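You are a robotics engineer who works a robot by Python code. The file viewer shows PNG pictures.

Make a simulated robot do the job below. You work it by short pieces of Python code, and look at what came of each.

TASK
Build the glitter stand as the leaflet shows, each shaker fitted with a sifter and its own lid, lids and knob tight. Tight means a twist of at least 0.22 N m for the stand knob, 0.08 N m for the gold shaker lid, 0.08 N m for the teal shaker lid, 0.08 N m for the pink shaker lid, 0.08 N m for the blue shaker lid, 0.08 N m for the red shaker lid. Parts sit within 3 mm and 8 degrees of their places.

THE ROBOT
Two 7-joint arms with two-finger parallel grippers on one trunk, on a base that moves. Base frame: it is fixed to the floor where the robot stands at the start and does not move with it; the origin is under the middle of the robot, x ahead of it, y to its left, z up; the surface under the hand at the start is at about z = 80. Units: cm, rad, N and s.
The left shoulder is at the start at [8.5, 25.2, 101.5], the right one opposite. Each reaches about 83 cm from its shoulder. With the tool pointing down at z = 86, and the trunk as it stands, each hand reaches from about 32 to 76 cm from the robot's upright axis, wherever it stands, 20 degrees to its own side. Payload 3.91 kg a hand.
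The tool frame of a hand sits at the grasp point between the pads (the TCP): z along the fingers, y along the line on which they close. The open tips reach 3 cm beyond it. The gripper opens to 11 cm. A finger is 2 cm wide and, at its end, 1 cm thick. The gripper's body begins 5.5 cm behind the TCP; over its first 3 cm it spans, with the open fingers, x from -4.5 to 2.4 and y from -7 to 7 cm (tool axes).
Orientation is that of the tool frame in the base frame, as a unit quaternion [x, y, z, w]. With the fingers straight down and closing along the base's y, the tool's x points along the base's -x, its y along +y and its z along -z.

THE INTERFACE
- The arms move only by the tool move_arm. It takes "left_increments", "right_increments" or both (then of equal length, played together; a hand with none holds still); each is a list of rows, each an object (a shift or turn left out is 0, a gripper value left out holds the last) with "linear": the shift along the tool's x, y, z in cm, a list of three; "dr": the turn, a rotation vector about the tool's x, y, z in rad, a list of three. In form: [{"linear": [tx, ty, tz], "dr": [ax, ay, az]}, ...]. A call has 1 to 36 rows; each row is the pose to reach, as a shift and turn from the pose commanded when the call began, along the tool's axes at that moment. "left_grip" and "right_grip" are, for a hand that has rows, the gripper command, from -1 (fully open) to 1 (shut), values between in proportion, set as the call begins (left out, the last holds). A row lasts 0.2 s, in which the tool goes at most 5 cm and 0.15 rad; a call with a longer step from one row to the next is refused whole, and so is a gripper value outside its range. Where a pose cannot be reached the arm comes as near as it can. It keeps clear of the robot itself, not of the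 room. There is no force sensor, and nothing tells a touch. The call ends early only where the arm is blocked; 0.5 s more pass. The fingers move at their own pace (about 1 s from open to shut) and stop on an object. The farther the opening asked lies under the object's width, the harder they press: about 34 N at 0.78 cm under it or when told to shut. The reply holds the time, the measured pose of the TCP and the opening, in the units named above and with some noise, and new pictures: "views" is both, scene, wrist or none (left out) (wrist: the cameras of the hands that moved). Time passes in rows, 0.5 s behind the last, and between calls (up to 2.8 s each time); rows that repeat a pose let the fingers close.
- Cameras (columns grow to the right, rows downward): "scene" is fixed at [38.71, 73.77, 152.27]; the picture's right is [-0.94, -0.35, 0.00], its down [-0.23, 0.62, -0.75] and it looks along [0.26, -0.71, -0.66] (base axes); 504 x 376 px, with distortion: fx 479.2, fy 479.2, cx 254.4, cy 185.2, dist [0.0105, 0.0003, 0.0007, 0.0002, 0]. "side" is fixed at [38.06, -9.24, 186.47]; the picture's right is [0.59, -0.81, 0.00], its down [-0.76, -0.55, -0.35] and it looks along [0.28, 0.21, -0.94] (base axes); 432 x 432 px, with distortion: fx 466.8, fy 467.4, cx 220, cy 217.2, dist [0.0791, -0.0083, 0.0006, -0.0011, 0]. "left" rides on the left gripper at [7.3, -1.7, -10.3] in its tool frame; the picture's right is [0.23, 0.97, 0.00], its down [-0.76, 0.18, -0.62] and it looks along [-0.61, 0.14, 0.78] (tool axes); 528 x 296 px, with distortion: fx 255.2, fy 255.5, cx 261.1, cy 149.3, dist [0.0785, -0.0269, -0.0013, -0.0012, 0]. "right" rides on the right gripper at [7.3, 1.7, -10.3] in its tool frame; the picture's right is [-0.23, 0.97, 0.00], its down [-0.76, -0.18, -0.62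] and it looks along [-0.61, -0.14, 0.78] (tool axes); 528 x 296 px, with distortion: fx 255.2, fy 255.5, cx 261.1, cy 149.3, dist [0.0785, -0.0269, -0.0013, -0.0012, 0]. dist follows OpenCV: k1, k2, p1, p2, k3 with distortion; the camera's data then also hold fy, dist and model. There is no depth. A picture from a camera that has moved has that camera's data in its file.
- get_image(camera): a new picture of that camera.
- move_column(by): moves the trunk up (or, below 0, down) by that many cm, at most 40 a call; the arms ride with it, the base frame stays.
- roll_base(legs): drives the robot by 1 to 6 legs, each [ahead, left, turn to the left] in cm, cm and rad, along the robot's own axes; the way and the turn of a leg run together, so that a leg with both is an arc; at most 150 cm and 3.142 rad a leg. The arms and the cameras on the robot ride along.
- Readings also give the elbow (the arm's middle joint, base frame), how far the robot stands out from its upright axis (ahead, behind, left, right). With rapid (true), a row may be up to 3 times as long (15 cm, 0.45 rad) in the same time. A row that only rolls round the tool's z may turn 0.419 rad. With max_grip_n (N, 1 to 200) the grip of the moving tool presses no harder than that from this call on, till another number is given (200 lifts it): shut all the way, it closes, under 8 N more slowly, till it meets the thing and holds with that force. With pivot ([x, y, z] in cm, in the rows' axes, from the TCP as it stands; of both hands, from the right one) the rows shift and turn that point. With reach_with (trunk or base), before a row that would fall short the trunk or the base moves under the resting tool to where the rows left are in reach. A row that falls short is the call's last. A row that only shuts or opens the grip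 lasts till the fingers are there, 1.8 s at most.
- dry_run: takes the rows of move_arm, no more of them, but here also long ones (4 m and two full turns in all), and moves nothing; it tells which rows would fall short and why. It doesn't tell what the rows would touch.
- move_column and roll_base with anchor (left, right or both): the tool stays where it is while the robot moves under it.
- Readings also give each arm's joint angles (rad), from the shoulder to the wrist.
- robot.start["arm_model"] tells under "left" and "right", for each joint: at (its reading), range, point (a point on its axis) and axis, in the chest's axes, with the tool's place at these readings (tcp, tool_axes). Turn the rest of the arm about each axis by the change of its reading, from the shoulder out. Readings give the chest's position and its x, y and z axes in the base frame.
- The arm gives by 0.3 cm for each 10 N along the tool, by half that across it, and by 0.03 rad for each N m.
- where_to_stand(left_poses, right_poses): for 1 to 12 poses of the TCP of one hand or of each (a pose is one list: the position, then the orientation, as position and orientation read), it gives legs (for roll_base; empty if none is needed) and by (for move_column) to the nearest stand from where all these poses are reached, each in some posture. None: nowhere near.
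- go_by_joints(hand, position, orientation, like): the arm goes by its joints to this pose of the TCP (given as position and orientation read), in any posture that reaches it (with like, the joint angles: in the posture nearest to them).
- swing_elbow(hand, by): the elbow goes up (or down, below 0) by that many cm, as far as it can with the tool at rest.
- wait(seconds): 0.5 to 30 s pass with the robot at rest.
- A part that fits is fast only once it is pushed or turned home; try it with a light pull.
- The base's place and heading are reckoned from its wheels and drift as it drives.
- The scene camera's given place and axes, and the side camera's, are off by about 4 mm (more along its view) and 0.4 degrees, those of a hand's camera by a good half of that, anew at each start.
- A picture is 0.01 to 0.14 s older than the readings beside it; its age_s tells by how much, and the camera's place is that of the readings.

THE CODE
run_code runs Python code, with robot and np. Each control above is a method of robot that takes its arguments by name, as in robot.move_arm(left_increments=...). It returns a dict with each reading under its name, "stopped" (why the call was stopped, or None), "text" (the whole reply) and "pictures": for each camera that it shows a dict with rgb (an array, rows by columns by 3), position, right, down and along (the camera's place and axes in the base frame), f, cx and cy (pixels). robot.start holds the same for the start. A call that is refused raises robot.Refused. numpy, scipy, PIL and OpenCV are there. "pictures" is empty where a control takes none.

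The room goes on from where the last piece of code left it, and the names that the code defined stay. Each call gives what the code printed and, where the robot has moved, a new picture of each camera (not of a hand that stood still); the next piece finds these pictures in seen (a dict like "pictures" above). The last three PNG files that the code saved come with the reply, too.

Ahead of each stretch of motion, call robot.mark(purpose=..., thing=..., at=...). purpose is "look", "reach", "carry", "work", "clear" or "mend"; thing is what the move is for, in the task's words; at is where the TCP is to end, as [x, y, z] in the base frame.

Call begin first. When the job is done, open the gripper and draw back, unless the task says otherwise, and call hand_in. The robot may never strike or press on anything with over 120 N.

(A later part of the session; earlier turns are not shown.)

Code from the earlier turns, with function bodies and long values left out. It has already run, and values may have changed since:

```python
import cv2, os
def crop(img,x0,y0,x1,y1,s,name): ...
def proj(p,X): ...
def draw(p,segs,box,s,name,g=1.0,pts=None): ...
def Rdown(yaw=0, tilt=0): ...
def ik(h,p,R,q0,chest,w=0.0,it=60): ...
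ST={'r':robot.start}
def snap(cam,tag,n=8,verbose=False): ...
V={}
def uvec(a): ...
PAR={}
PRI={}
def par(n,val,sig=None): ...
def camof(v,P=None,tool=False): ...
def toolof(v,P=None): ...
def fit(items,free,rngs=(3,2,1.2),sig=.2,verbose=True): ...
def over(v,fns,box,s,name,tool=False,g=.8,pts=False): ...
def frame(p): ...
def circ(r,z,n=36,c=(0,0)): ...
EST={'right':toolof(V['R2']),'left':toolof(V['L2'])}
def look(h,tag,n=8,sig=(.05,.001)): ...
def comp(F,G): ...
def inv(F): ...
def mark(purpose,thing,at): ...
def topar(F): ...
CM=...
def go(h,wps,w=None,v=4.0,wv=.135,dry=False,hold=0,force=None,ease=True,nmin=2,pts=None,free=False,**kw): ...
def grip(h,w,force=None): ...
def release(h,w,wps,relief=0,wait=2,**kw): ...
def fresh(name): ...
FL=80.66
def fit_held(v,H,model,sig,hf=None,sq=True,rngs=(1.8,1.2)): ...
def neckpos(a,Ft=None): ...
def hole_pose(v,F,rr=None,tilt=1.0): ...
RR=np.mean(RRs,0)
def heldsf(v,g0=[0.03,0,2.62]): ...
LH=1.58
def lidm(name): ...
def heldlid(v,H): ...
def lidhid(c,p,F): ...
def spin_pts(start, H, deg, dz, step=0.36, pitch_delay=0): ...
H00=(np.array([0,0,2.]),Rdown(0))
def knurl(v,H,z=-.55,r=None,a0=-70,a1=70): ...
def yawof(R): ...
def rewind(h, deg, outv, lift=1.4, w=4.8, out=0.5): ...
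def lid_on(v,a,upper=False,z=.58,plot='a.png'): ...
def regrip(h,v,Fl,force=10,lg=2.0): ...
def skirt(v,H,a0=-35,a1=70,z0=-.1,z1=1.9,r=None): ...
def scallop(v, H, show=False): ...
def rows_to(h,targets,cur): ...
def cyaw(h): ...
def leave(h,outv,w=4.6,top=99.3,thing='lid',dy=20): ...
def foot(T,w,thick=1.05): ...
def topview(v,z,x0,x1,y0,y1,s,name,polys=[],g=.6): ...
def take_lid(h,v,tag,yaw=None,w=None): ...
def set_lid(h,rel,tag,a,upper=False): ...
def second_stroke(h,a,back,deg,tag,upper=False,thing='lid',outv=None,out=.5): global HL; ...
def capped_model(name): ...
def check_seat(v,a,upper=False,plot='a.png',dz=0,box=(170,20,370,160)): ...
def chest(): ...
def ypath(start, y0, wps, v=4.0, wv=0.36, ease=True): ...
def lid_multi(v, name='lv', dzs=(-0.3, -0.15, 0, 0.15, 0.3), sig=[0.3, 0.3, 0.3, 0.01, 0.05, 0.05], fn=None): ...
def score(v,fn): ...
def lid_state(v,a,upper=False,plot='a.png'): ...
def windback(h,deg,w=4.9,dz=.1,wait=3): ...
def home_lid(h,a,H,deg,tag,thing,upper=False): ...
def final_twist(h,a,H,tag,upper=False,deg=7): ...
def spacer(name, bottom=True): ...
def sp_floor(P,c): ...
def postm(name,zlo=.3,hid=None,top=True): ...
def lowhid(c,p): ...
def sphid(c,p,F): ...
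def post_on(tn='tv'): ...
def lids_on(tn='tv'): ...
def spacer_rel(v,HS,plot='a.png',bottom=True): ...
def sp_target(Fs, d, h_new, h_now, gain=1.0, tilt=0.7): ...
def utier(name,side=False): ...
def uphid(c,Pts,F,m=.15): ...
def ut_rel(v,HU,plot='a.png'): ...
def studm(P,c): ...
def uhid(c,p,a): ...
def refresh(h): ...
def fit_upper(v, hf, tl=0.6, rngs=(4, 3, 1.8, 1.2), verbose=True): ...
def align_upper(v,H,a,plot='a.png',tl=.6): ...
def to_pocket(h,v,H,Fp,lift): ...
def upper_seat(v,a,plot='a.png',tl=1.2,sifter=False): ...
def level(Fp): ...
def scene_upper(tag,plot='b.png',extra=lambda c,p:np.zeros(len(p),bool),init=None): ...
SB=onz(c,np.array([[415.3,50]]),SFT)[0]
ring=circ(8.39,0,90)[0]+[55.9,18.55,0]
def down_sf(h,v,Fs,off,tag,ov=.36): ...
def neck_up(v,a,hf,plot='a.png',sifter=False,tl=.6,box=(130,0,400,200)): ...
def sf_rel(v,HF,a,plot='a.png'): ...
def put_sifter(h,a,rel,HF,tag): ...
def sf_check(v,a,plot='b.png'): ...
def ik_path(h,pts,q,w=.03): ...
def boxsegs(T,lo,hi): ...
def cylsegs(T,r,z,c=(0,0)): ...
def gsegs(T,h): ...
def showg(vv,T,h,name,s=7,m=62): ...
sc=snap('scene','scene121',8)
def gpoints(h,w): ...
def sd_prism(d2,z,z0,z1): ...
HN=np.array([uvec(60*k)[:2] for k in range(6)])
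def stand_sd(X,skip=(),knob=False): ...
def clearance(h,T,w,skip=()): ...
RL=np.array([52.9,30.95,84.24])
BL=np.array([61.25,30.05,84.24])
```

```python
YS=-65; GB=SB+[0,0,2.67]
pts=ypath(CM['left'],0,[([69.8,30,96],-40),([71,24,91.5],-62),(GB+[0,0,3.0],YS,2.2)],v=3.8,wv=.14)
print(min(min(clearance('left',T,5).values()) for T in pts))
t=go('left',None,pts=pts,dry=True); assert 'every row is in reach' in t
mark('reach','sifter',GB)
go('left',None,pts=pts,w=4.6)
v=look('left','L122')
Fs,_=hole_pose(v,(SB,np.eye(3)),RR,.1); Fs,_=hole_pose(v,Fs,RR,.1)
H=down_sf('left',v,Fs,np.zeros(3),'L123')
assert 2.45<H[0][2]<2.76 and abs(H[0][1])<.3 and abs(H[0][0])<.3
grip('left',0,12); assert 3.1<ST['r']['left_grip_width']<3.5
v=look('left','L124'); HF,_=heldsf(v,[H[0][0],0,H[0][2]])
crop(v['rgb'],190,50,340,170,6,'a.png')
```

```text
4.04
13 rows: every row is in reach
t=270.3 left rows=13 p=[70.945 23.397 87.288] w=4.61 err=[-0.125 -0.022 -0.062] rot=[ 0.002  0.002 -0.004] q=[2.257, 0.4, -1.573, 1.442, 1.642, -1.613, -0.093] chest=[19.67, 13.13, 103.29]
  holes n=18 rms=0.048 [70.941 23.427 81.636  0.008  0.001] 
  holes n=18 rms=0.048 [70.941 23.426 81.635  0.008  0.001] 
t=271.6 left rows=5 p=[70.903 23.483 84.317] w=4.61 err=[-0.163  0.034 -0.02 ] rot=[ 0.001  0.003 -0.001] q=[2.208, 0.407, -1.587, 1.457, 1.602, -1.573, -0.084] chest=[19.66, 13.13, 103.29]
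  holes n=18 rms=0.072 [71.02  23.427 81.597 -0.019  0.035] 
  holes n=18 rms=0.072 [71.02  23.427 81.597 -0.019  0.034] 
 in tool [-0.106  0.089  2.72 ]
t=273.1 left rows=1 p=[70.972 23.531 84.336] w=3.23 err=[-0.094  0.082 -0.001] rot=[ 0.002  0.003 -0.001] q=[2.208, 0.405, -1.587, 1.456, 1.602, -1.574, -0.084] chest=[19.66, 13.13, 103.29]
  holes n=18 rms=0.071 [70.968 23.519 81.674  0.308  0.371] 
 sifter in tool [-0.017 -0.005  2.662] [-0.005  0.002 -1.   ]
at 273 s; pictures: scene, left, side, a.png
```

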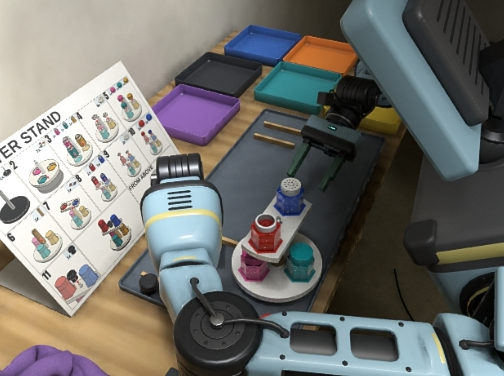

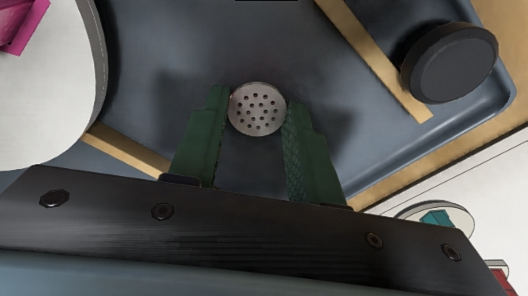

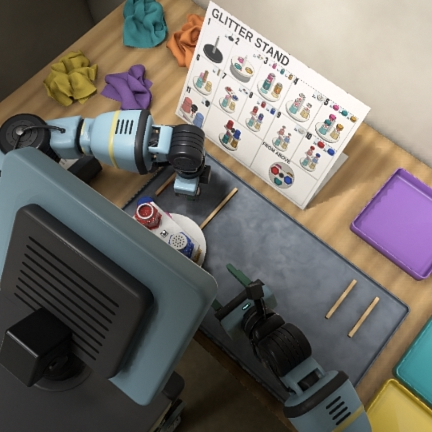

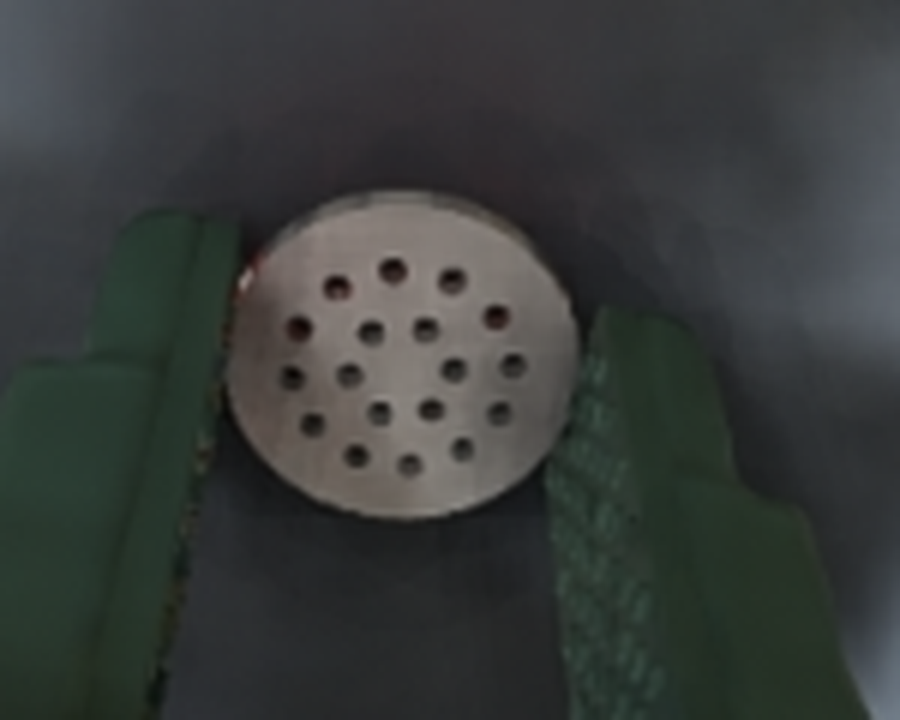

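```python
PAR['utier'][:]=[55.88,18.56,93.39,173.1,0,0]
N=neckpos(270,frame(PAR['utier'])); YW=-55; T=N+[0,0,1.5]-Rdown(YW)@HF[0]; print(N,T)
P0=CM['left'][0]
pts=ypath(CM['left'],YS,[(P0+[0,0,3],YS,1.5),(P0+[-1,0,11],YS+2),([64.5,23.4,102.5],YW-3),(T+[1.2,0,.9],YW,2.5),(T,YW,1)],v=3.6,wv=.14)
print(min(min(clearance('left',T_,3.3).values()) for T_ in pts))
t=go('left',None,pts=pts,dry=True); assert 'every row is in reach' in t
mark('carry','sifter for the red shaker',T-[0,0,1.2])
go('left',None,pts=pts)
v=look('left','L125'); rel,HF=sf_rel(v,HF,270)
```

```text
[56.456 23.319 98.22 ] [ 56.45   23.335 102.382]
0.52
13 rows: every row is in reach
t=276.0 left rows=13 p=[ 56.273  23.297 102.314] w=3.22 err=[-0.177 -0.038 -0.068] rot=[ 0.001  0.003 -0.004] q=[2.599, 0.529, -1.464, 1.874, 2.023, -1.756, 0.445] chest=[19.83, 13.11, 102.85]
  holes n=18 rms=0.057 [56.276 23.278 99.643  0.168  0.063] 
 sifter in tool [-0.024 -0.004  2.671] [-0.001 -0.002 -1.   ]
   L125: n=24 med|e|=0.09 >0.6:0.04
   L125: n=53 med|e|=0.20 >0.6:0.21
   L125: n=36 med|e|=0.30 >0.6:0.19
   tv [ 55.745  18.565  93.405 173.162   0.719   0.142] +- [0.011 0.019 0.048 0.12  0.318 0.443]
   lo [ -0.029  -0.017 -10.002 169.187] +- [0.016 0.024 0.035 0.262]
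   so [ 0.021  0.009  0.    -0.583 -0.188 -0.006] +- [0.026 0.029 0.039 0.615 0.36  0.392]
rel [-0.028  0.038  1.35 ] neck tilt [0.906 0.125]
at 276 s; pictures: scene, left, side, a.png
```

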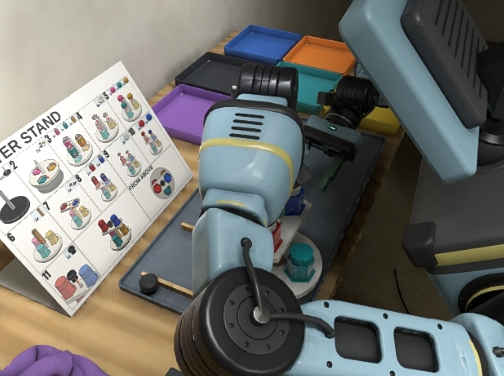

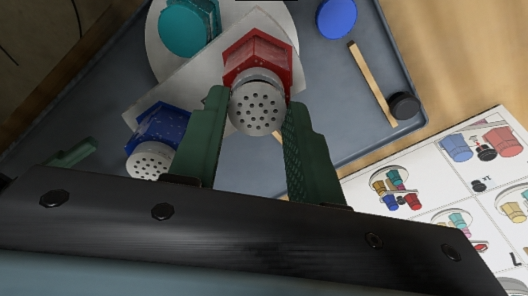

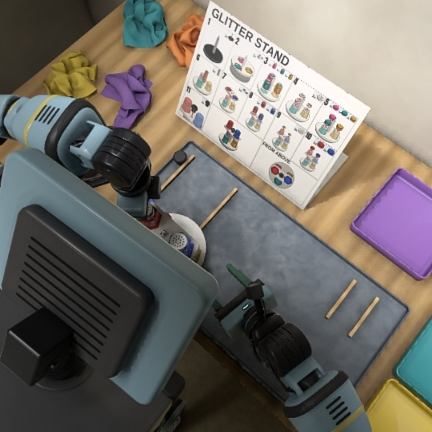

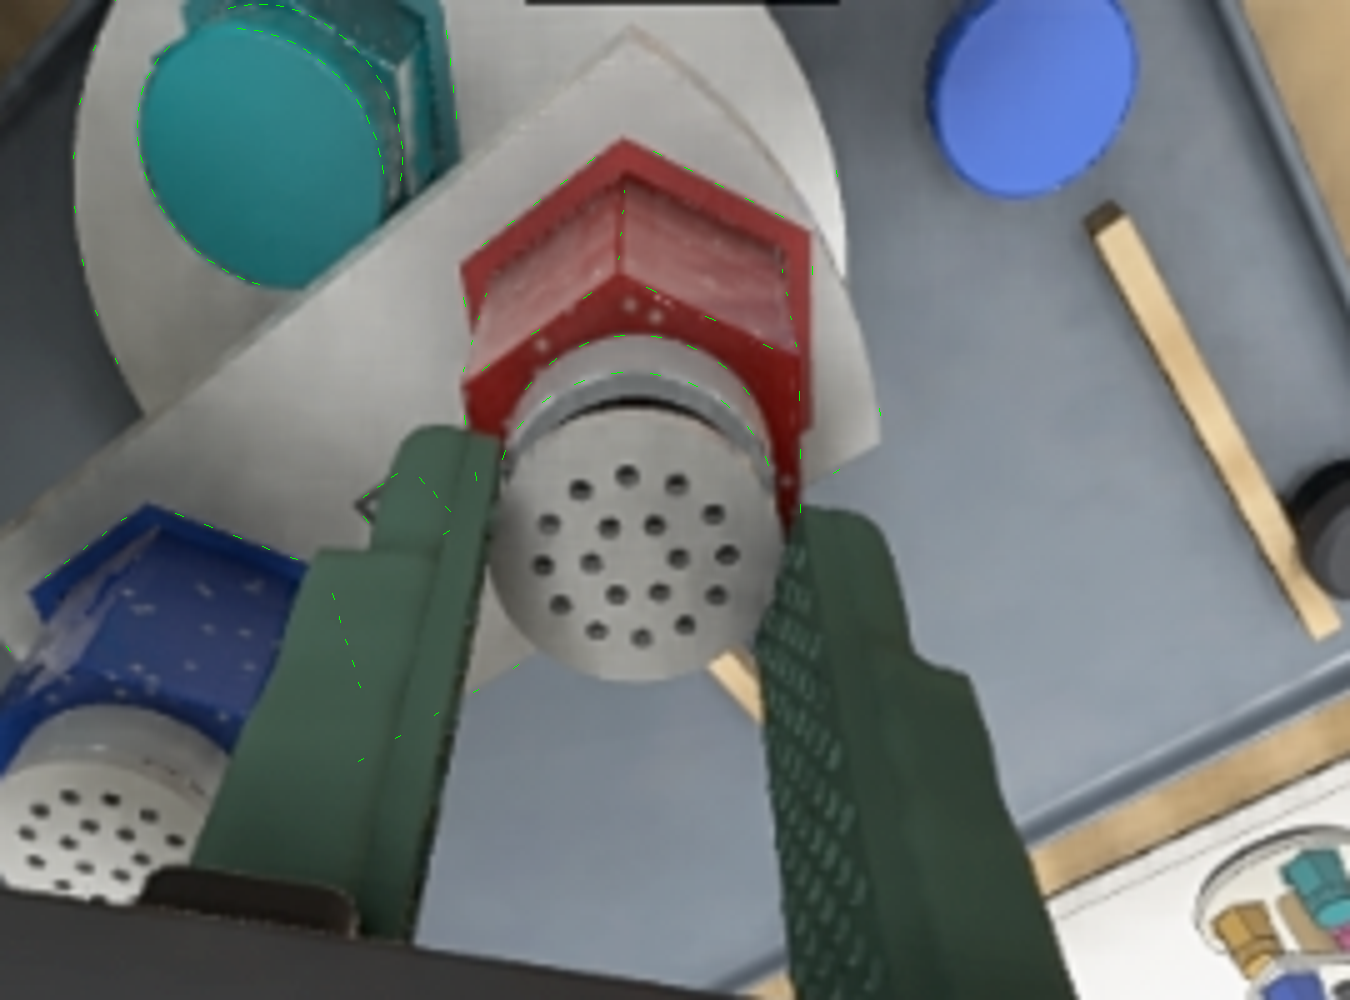

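```python
rel,HF=put_sifter('left',270,rel,HF,'L126')
```

```text
t=277.5 left rows=6 p=[ 56.419  23.216 101.348] w=3.22 err=[-0.055 -0.087  0.006] rot=[ 0.     0.003 -0.005] q=[2.58, 0.531, -1.473, 1.89, 2.004, -1.74, 0.45] chest=[19.83, 13.11, 102.85]
  holes n=18 rms=0.056 [56.422 23.193 98.672  0.071  0.085] 
 sifter in tool [-0.027 -0.004  2.676] [ 0.    -0.002 -1.   ]
   L126b: n=25 med|e|=0.10 >0.6:0.04
   L126b: n=56 med|e|=0.18 >0.6:0.14
   L126b: n=27 med|e|=0.19 >0.6:0.15
   tv [ 55.809  18.535  93.52  173.093   0.521   0.084] +- [0.011 0.016 0.036 0.116 0.291 0.393]
   lo [ -0.041  -0.015 -10.006 169.231] +- [0.015 0.022 0.033 0.237]
   so [ 0.01   0.014  0.008  1.169 -0.072  0.028] +- [0.026 0.026 0.039 0.485 0.366 0.382]
rel [ 0.045 -0.038  0.272] neck tilt [0.589 0.047]
at 278 s; pictures: scene, left, side, b.png
```

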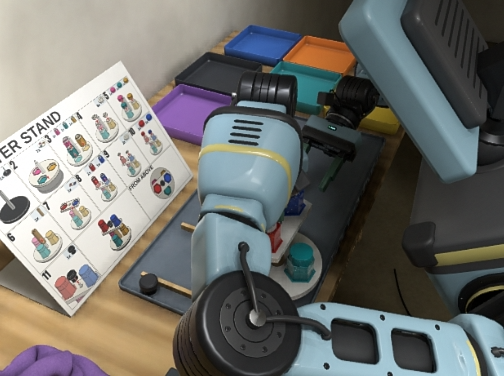

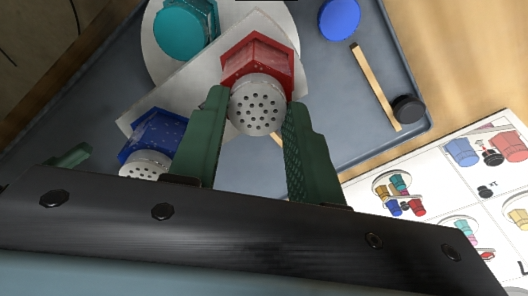

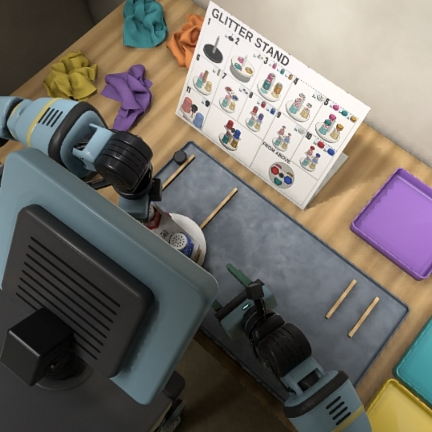

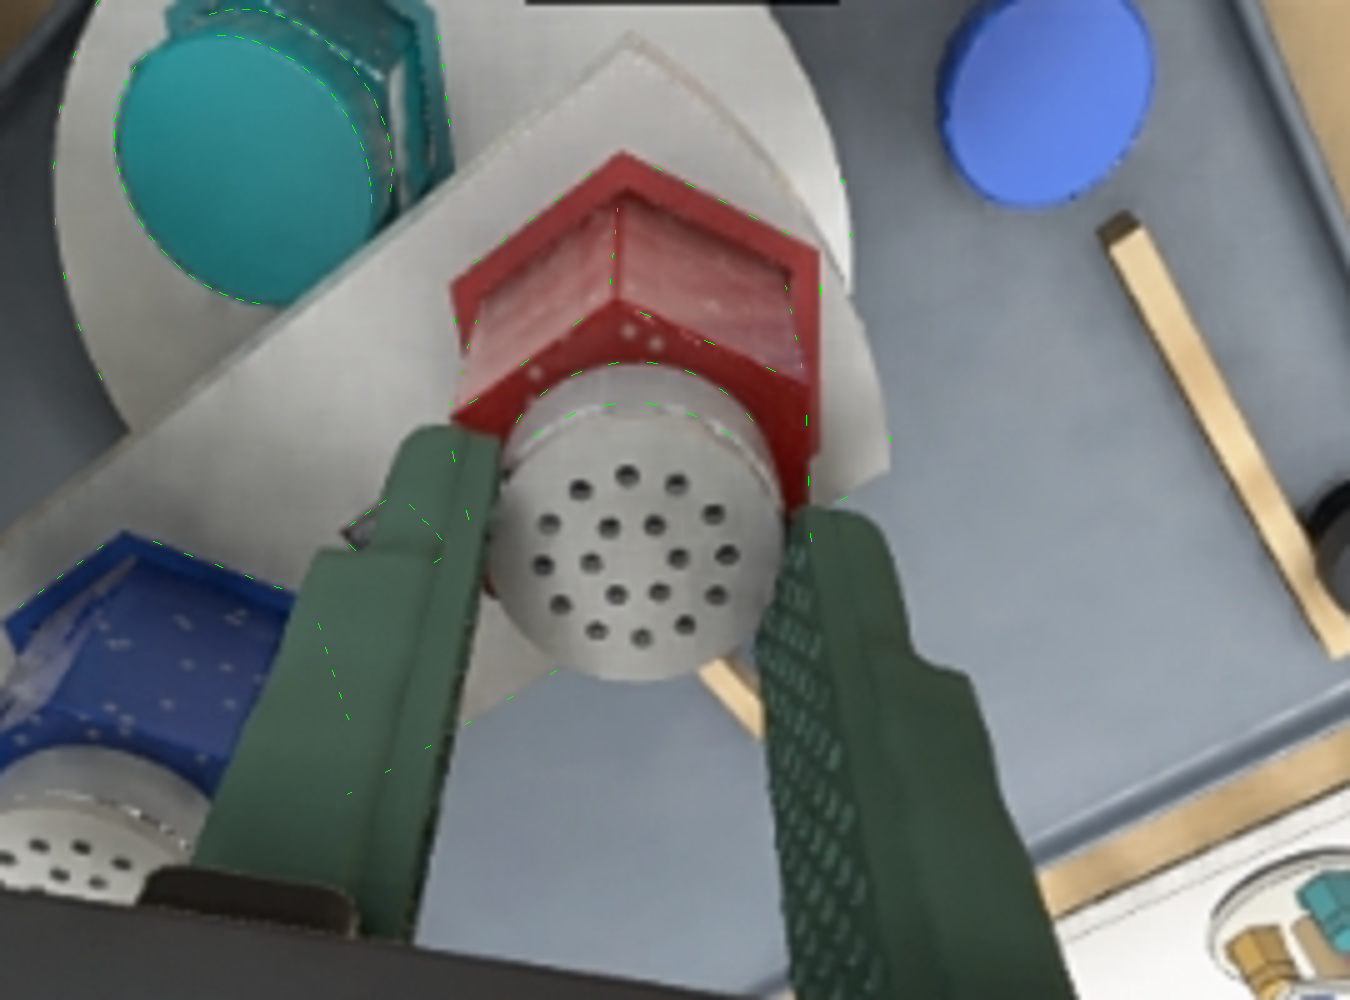

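```python
P0=CM['left'][0]; R0=CM['left'][1]
mark('clear','sifter',P0+[0,0,1.8])
release('left',4.95,[(P0+[0,0,1.8],R0,1.0)],relief=.03,wait=3)
v=look('left','L127'); sf_check(v,270)
PAR['utier'][:]=[55.85,18.55,93.39,173.1,0,0]
YL=-77; RL=np.array([52.85,30.95,84.4]); ox=Rdown(YL)[:,0]
pts=ypath(CM['left'],YW,[([54.3,29,103.2],-68),(RL+ox*1.6+[0,0,12],YL),(RL+ox*.9+[0,0,3.3],YL,2.2)],v=3.5,wv=.14)
for T_ in pts: print(T_[0],clearance('left',T_,5))
t=go('left',None,pts=pts,dry=True); assert 'every row is in reach' in t
```

```text
t=279.4 left rows=7 p=[ 56.393  23.253 103.151] w=4.95 err=[-0.081 -0.05   0.009] rot=[0.001 0.004 0.003] q=[2.604, 0.522, -1.452, 1.857, 2.03, -1.772, 0.449] chest=[19.83, 13.1, 102.85]
  holes n=18 rms=0.043 [56.429 23.234 98.577  0.109 -0.016] 
  holes n=18 rms=0.043 [56.429 23.234 98.577  0.112 -0.013] 
   L127: n=28 med|e|=0.14 >0.6:0.00
   L127: n=48 med|e|=0.16 >0.6:0.21
   L127: n=31 med|e|=0.18 >0.6:0.10
   tv [ 55.79   18.559  93.437 173.046   0.568   0.594] +- [0.011 0.016 0.04  0.131 0.316 0.378]
   lo [ -0.036  -0.017  -9.993 169.275] +- [0.016 0.023 0.035 0.254]
   so [ 0.02   0.017  0.002  1.142 -0.008  0.06 ] +- [0.026 0.027 0.039 0.452 0.364 0.38 ]
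rel [ 0.037 -0.022  0.268] tilt [ 0.112 -0.013]
[ 55.999  24.622 103.17 ] {'body': 9.81, 'box': 11.31, 'cam': 14.28, 'wrist': 14.81, 'fing': 1.32}
[ 55.003  27.307 103.197] {'body': 9.84, 'box': 11.34, 'cam': 15.57, 'wrist': 14.84, 'fing': 2.21}
[ 53.969  29.696 102.928] {'body': 9.86, 'box': 11.07, 'cam': 16.87, 'wrist': 14.62, 'fing': 4.4}
[52.975 31.623 99.914] {'body': 7.92, 'box': 8.39, 'cam': 16.26, 'wrist': 12.02, 'fing': 5.46}
[52.49  32.509 96.428] {'body': 6.19, 'box': 5.62, 'cam': 15.24, 'wrist': 9.16, 'fing': 5.79}
[52.492 32.5   94.016] {'body': 5.36, 'box': 3.91, 'cam': 14.36, 'wrist': 7.12, 'fing': 5.79}
[52.508 32.433 91.766] {'body': 4.74, 'box': 3.2, 'cam': 13.81, 'wrist': 5.46, 'fing': 5.72}
[52.549 32.252 89.725] {'body': 4.31, 'box': 2.89, 'cam': 13.31, 'wrist': 4.3, 'fing': 5.54}
[52.611 31.986 88.276] {'body': 3.64, 'box': 2.42, 'cam': 12.54, 'wrist': 3.81, 'fing': 5.04}
[52.648 31.827 87.7  ] {'body': 3.46, 'box': 1.89, 'cam': 12.21, 'wrist': 3.65, 'fing': 4.7}
10 rows: every row is in reach
at 279 s; pictures: scene, left, side, b.png
```

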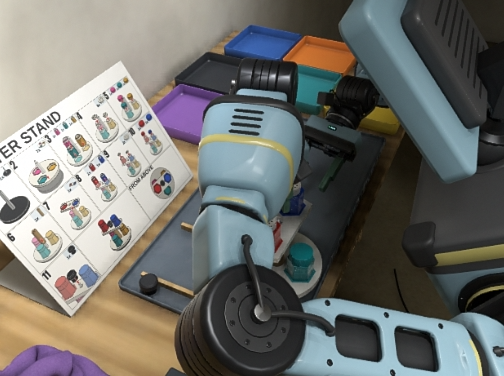

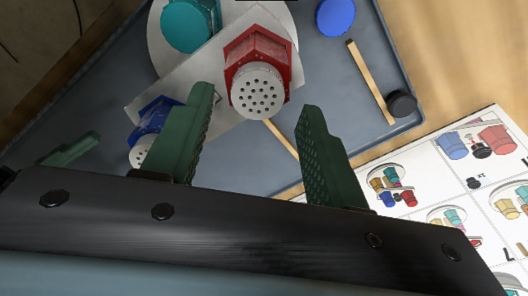

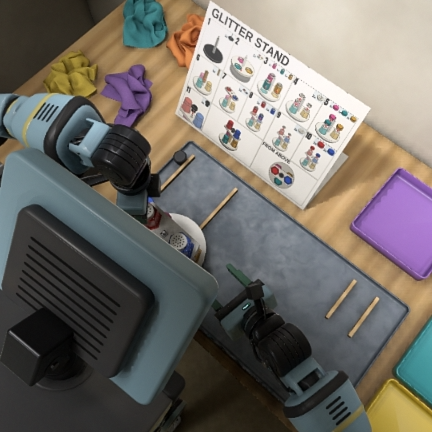

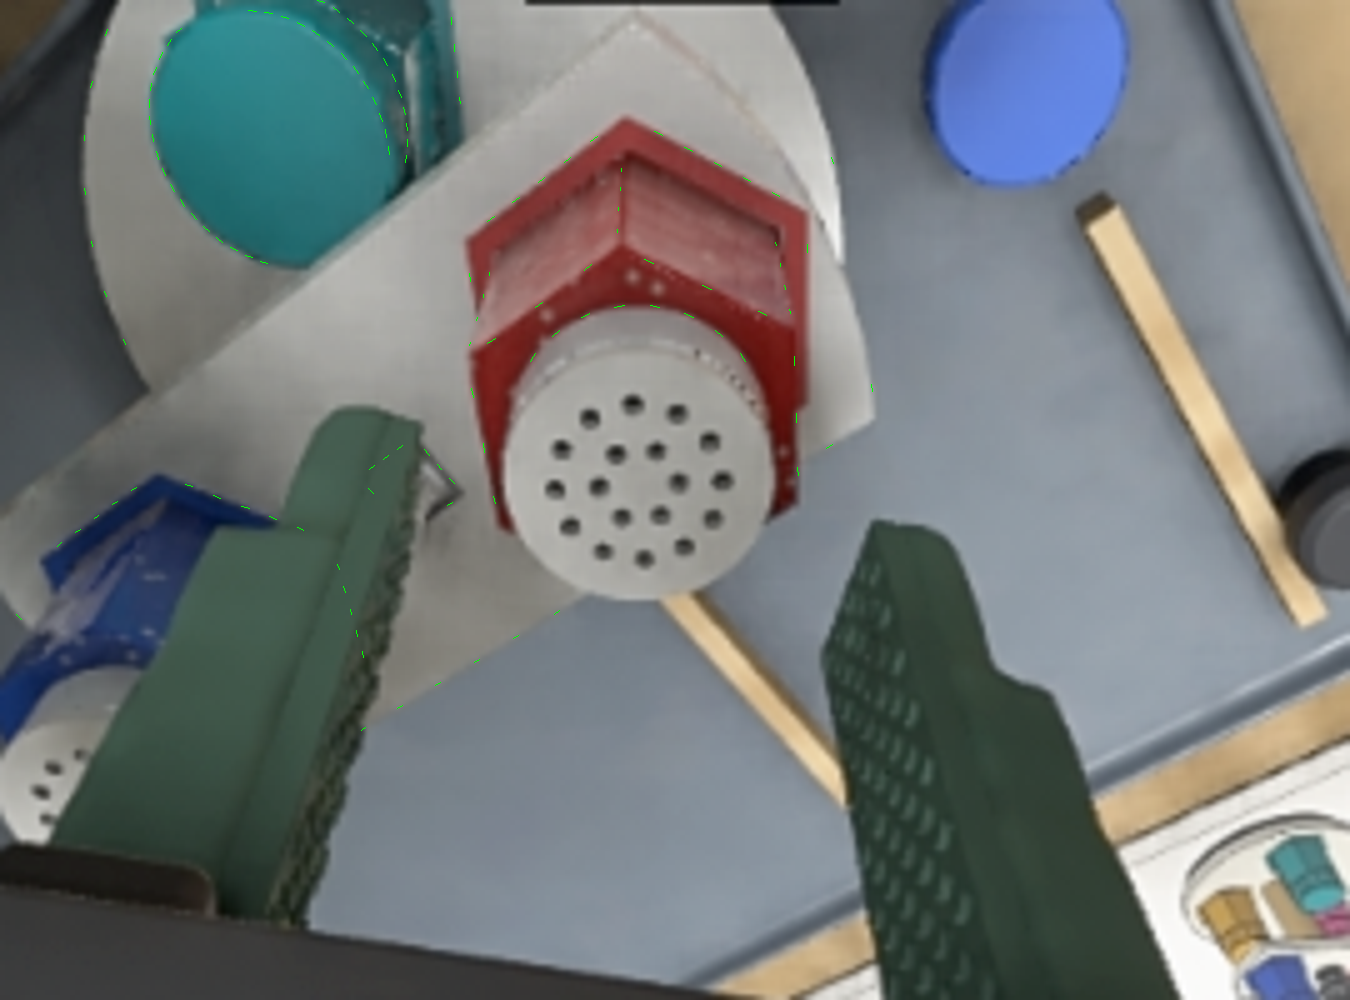

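```python
mark('reach','red shaker lid',RL+ox*.4)
go('left',None,pts=pts)
v=look('left','L128')
par('lv',[RL[0],RL[1],FL+LH,0,0,0],[.4,.4,.08,.01,.05,.05]); fit([(v,lidm('lv'))],['lv'],(6,3,1.8,1.2))
Tg=(PAR['lv'][:3]+ox*.4+[0,0,2.1],Rdown(YL)); print(Tg[0],clearance('left',Tg,4.95))
topview(v,81.3,46,60,25,37,70,'a.png',foot(Tg,4.95)+[ring],g=.8)
over(v,[lidm('lv')],(100,0,440,200),4,'b.png')
```

```text
t=281.8 left rows=10 p=[52.535 31.93  87.669] w=4.95 err=[-0.112  0.103 -0.031] rot=[-0.    -0.002  0.001] q=[2.288, 0.867, -1.538, 2.283, 1.702, -1.613, 0.077] chest=[19.72, 13.01, 103.27]
   L128: n=48 med|e|=0.18 >0.6:0.10
   lv [52.757 31.125 82.258 -0.    -0.002 -0.002] +- [0.011 0.017 0.036 0.01  0.05  0.05 ]
[52.667 31.514 84.358] {'body': 3.15, 'box': 1.05, 'cam': 11.45, 'wrist': 2.44, 'fing': 4.19}
at 282 s; pictures: scene, left, side, a.png, b.png
```

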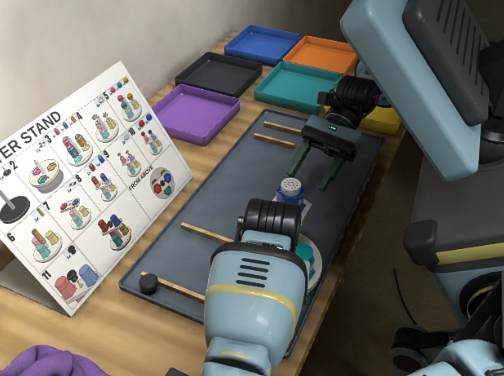

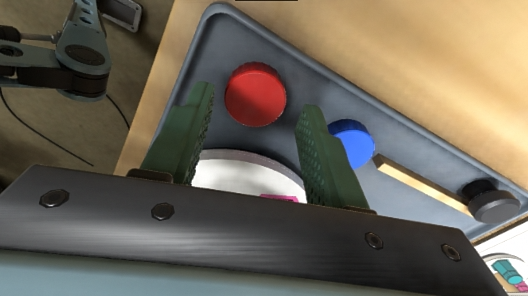

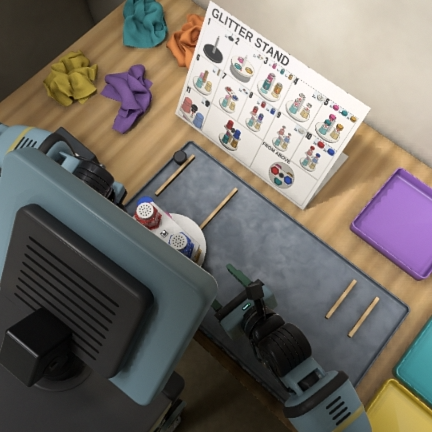

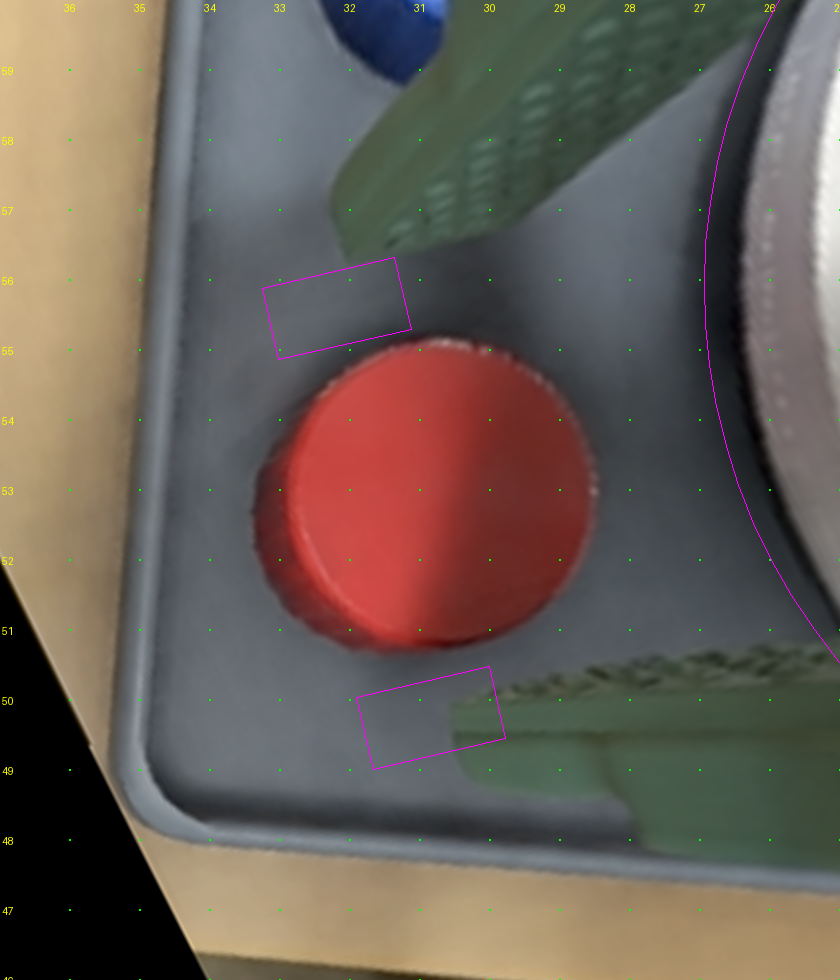

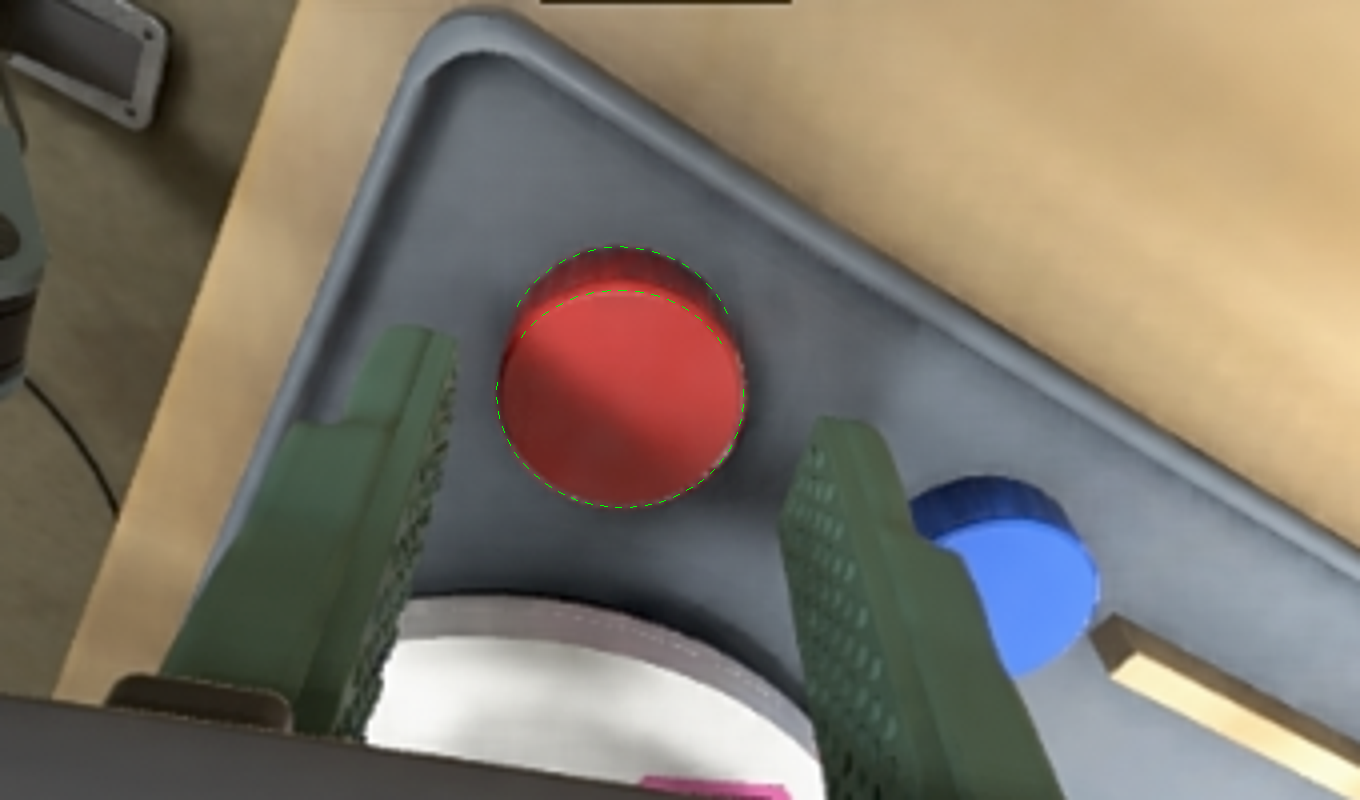

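```python
def take_lid2(h,v,off,tag,lg=2.05):
    T=PAR['lv'][:3]+off+[0,0,lg]; G=(CM[h][0]+T-toolof(v)[0],CM[h][1])
    go(h,[(G[0]+[0,0,1.5],G[1],1.1),G+(.8,)])
    v=look(h,tag); fresh('lv'); PRI['lv'][1][:3]=[.3,.3,.1]
    fit([(v,lidm('lv'))],['lv'],(3,1.8,1.2)); H=comp(inv(toolof(v)),frame(PAR['lv'])); print(' in tool',H[0]); return v,H
v,H=take_lid2('left',v,ox*.25,'L129')
assert abs(H[0][0])<.5 and abs(H[0][1])<.3 and 1.8<H[0][2]<2.3
grip('left',0,10); assert 4.0<ST['r']['left_grip_width']<4.25
v=look('left','L130'); HL,_=heldlid(v,H)
N=neckpos(270,frame(PAR['utier'])); q=ST['r']['left_joint angles']
for yw in(75,85): print(yw,ik('left',N+[0,0,3],Rdown(yw),[2.6,.52,-1.45,1.86,2.03,-1.77,2.7],chest(),0)[:3])
YW=82; T=N+[0,0,.3+.55+1.6]-Rdown(YW)@HL[0]; P0=CM['left'][0]
pts=ypath(CM['left'],YL,[(P0+ox*.2+[0,0,3],YL,1.5),(P0+ox*1+[0,0,10],YL+8),([53,31.5,102],-25),([55,26.5,103.6],55),(T+[-.2,.5,.5],YW-2,2),(T,YW,1)],v=3.5,wv=.25)
for T_ in pts: print(T_[0],round(yawof(T_[1])),clearance('left',T_,4.13))
t=go('left',None,pts=pts,dry=True)
```

```text
t=283.4 left rows=6 p=[52.644 31.225 84.294] w=4.95 err=[-0.169 -0.04  -0.045] rot=[-0.    -0.002  0.001] q=[2.218, 0.85, -1.578, 2.285, 1.607, -1.571, 0.093] chest=[19.72, 13.01, 103.27]
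   L129: n=50 med|e|=0.30 >0.6:0.20
   lv [52.746 31.026 82.256  0.    -0.007 -0.005] +- [0.012 0.017 0.029 0.01  0.05  0.05 ]
 in tool [-0.216  0.051  2.038]
t=284.3 left rows=1 p=[52.625 31.266 84.265] w=4.11 err=[-0.188  0.001 -0.074] rot=[-0.    -0.002  0.001] q=[2.218, 0.85, -1.578, 2.285, 1.606, -1.571, 0.093] chest=[19.72, 13.01, 103.27]
   L130: n=43 med|e|=0.26 >0.6:0.07
   ih [ 0.223  0.004 -2.047  0.     0.003 -0.351] +- [0.016 0.009 0.028 0.01  0.05  0.341]
 lid in tool [-0.223  0.004  2.047] [ 0.006 -0.    -1.   ]
75 (array([ 2.569,  0.538, -1.474,  1.901,  1.994, -1.734,  2.726]), np.float64(1.980082484299766e-08), np.float64(2.2246920356176689e-10))
85 (array([ 2.59 ,  0.539, -1.498,  1.901,  2.005, -1.717,  2.892]), np.float64(1.931797906099895e-08), np.float64(2.6002429838390293e-10))
[52.811 31.273 84.594] -77 {'body': 2.88, 'box': 0.78, 'cam': 11.18, 'wrist': 2.4, 'fing': 3.87}
[52.796 31.339 85.667] -77 {'body': 2.95, 'box': 0.85, 'cam': 11.32, 'wrist': 3.12, 'fing': 3.94}
[52.762 31.486 87.625] -77 {'body': 3.1, 'box': 1.59, 'cam': 11.85, 'wrist': 3.3, 'fing': 4.28}
[52.655 31.947 91.06 ] -74 {'body': 4.45, 'box': 2.77, 'cam': 13.26, 'wrist': 4.62, 'fing': 5.07}
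[52.588 32.239 94.615] -68 {'body': 5.39, 'box': 4.18, 'cam': 14.35, 'wrist': 7.45, 'fing': 5.16}
[52.659 32.117 97.722] -57 {'body': 6.62, 'box': 6.53, 'cam': 15.43, 'wrist': 10.14, 'fing': 4.66}
[ 52.813  31.847 100.49 ] -41 {'body': 8.11, 'box': 8.94, 'cam': 16.16, 'wrist': 12.65, 'fing': 4.96}
[ 52.999  31.503 101.996] -25 {'body': 8.89, 'box': 10.44, 'cam': 16.13, 'wrist': 14.01, 'fing': 4.22}
[ 53.218  31.025 102.503] -11 {'body': 9.16, 'box': 11.06, 'cam': 15.5, 'wrist': 14.39, 'fing': 3.29}
[ 53.502  30.326 102.918] 3 {'body': 9.56, 'box': 11.51, 'cam': 14.85, 'wrist': 14.69, 'fing': 2.5}
[ 53.846  29.443 103.237] 17 {'body': 9.88, 'box': 11.76, 'cam': 14.32, 'wrist': 14.91, 'fing': 1.99}
[ 54.244  28.414 103.458] 32 {'body': 10.1, 'box': 11.92, 'cam': 14.01, 'wrist': 15.1, 'fing': 1.63}
[ 54.689  27.276 103.578] 46 {'body': 10.22, 'box': 11.98, 'cam': 13.9, 'wrist': 15.22, 'fing': 1.72}
[ 55.217  25.971 103.58 ] 61 {'body': 10.22, 'box': 11.9, 'cam': 13.73, 'wrist': 15.22, 'fing': 1.72}
[ 55.984  24.114 103.354] 77 {'body': 9.99, 'box': 11.54, 'cam': 13.49, 'wrist': 15.01, 'fing': 1.49}
[ 56.325  23.275 102.994] 81 {'body': 9.63, 'box': 11.14, 'cam': 13.13, 'wrist': 14.7, 'fing': 1.13}
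[ 56.399  23.088 102.717] 82 {'body': 9.36, 'box': 10.86, 'cam': 12.86, 'wrist': 14.42, 'fing': 0.86}
17 rows: every row is in reach
at 284 s; pictures: scene, left, side
```

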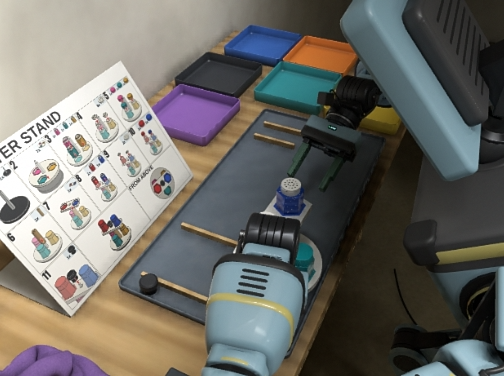

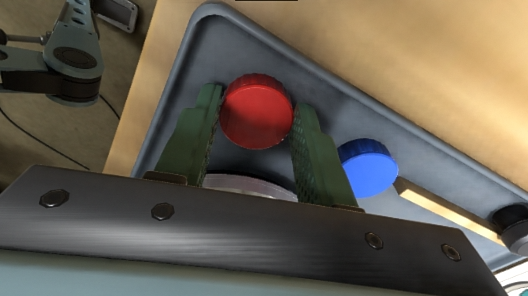

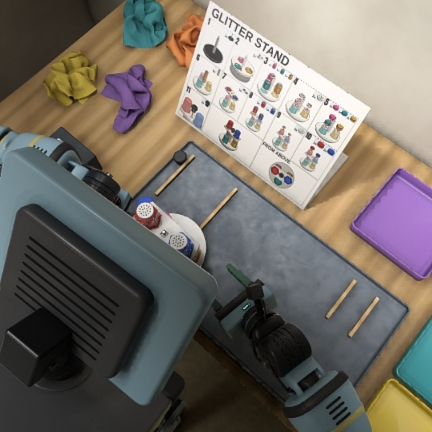

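```python
mark('carry','red shaker lid',T-[0,0,1.6])
go('left',None,pts=pts,rapid=True)
def lid_rel_u(v,HL,a,plot='a.png',tl=.6):
    v['mask']=v['bmask']|(cv2.erode(v['fmask'].astype(np.uint8),np.ones((2,2)))>0)
    H2,f=fit_held(v,(np.array([HL[0][0],0,HL[0][2]]),Rdown(0)),lidm,[.04,.015,.06,.01,.05,.3],rngs=(1.5,1.2)); print(' lid in tool',H2[0],H2[1][:,2])
    Fl=comp(toolof(v),H2); Nk=neck_up(v,a,lambda c,p:lidhid(c,p,Fl),plot,sifter=True,tl=tl)
    rel=Fl[0]-Nk[0]; print('rel',rel,'neck tilt',topar(Nk)[4:]); return rel,H2
v=look('left','L131'); rel,HL=lid_rel_u(v,HL,270)
```

```text
t=288.2 left rows=17 p=[ 56.258  23.073 102.656] w=4.11 err=[-0.141 -0.015 -0.062] rot=[ 0.001 -0.001 -0.005] q=[2.751, 0.52, -1.641, 1.866, 2.108, -1.637, 2.773] chest=[19.76, 13.07, 103.08]
   L131: n=49 med|e|=0.10 >0.6:0.12
   ih [ 0.24   0.004 -2.082  0.     0.001  0.158] +- [0.015 0.007 0.025 0.01  0.05  0.243]
 lid in tool [-0.24   0.004  2.082] [-0.003 -0.    -1.   ]
   L131: n=25 med|e|=0.14 >0.6:0.08
   L131: n=29 med|e|=0.11 >0.6:0.00
   L131: n=25 med|e|=0.24 >0.6:0.04
   tv [ 55.765  18.67   93.295 173.064   0.001  -0.073] +- [0.022 0.014 0.047 0.302 0.631 0.421]
   lo [  0.017   0.002 -10.033 169.321] +- [0.023 0.019 0.036 0.206]
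   so [ 0.017  0.021  0.008 -0.428 -0.022 -0.039] +- [0.025 0.032 0.038 0.534 0.414 0.397]
rel [-0.031 -0.093  2.44 ] neck tilt [ 0.028 -0.037]
at 288 s; pictures: scene, left, side, a.png
```

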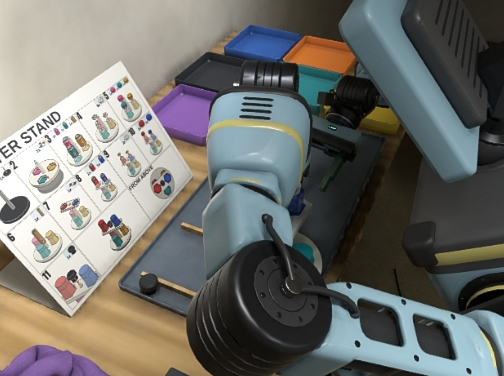

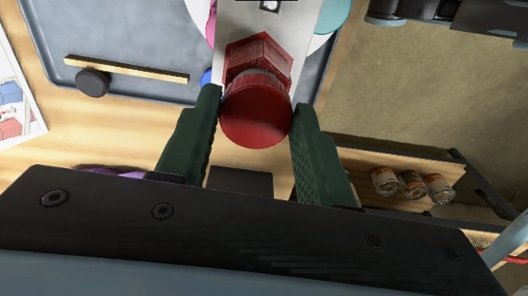

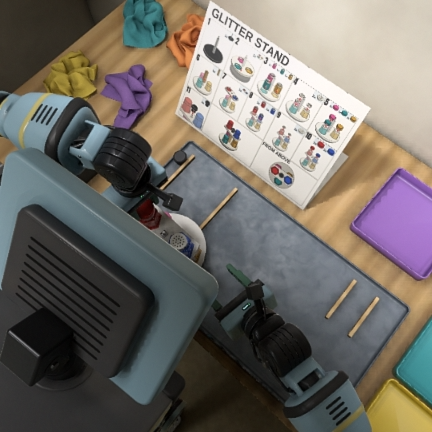

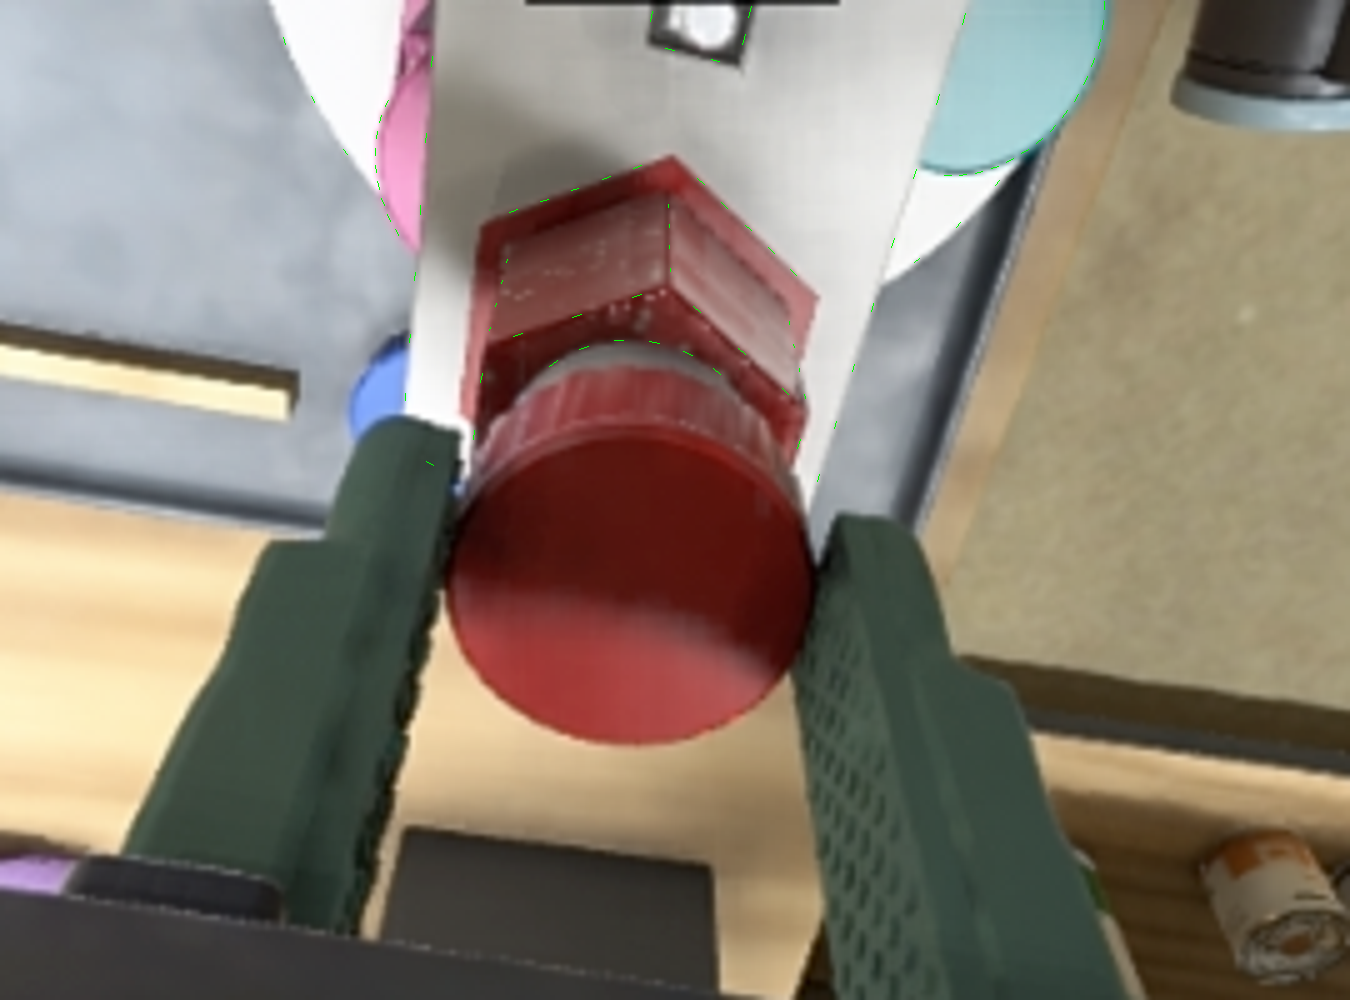

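```python
def set_lid_u(h,rel,tag,a):
    assert np.abs(rel[:2]).max()<.2 and 1.8<rel[2]<2.8
    P0=CM[h][0]; o=np.array([rel[0],rel[1],0])*.8
    go(h,[(P0-o-[0,0,max(0,rel[2]-1.98)],CM[h][1],.25),(P0-o-[0,0,rel[2]-.79],CM[h][1],.35)],ease=False)
    v=look(h,tag); return lid_rel_u(v,HL,a,tl=1.)
rel,HL=set_lid_u('left',rel,'L132',270); print(PAR['tv'])
pts=spin_pts(CM['left'],(np.array([HL[0][0],0,2.]),H00[1]),331,-.24,step=.36)
t=go('left',None,pts=pts,dry=True)
```

```text
t=289.6 left rows=6 p=[ 56.363  23.146 101.122] w=4.11 err=[-0.061 -0.017  0.055] rot=[ 0.    -0.001  0.003] q=[2.726, 0.531, -1.653, 1.895, 2.08, -1.611, 2.791] chest=[19.75, 13.09, 103.09]
   L132: n=47 med|e|=0.18 >0.6:0.26
   ih [ 0.242  0.002 -2.107 -0.    -0.     0.185] +- [0.015 0.007 0.025 0.01  0.05  0.285]
 lid in tool [-0.242  0.002  2.107] [-0.003  0.    -1.   ]
   L132: n=25 med|e|=0.10 >0.6:0.08
   L132: n=27 med|e|=0.12 >0.6:0.00
   L132: n=19 med|e|=0.14 >0.6:0.05
   tv [ 55.826  18.567  93.297 173.26   -0.813  -0.179] +- [0.015 0.013 0.043 0.233 0.711 0.495]
   lo [ -0.015  -0.005 -10.024 169.348] +- [0.018 0.019 0.035 0.207]
   so [ 0.006  0.016 -0.001 -0.901 -0.004 -0.066] +- [0.025 0.033 0.038 0.505 0.427 0.42 ]
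rel [0.025 0.008 0.955] neck tilt [-0.801 -0.114]
[ 55.826  18.567  93.297 173.26   -0.813  -0.179]
18 rows: every row is in reach
at 290 s; pictures: scene, left, side, a.png
```

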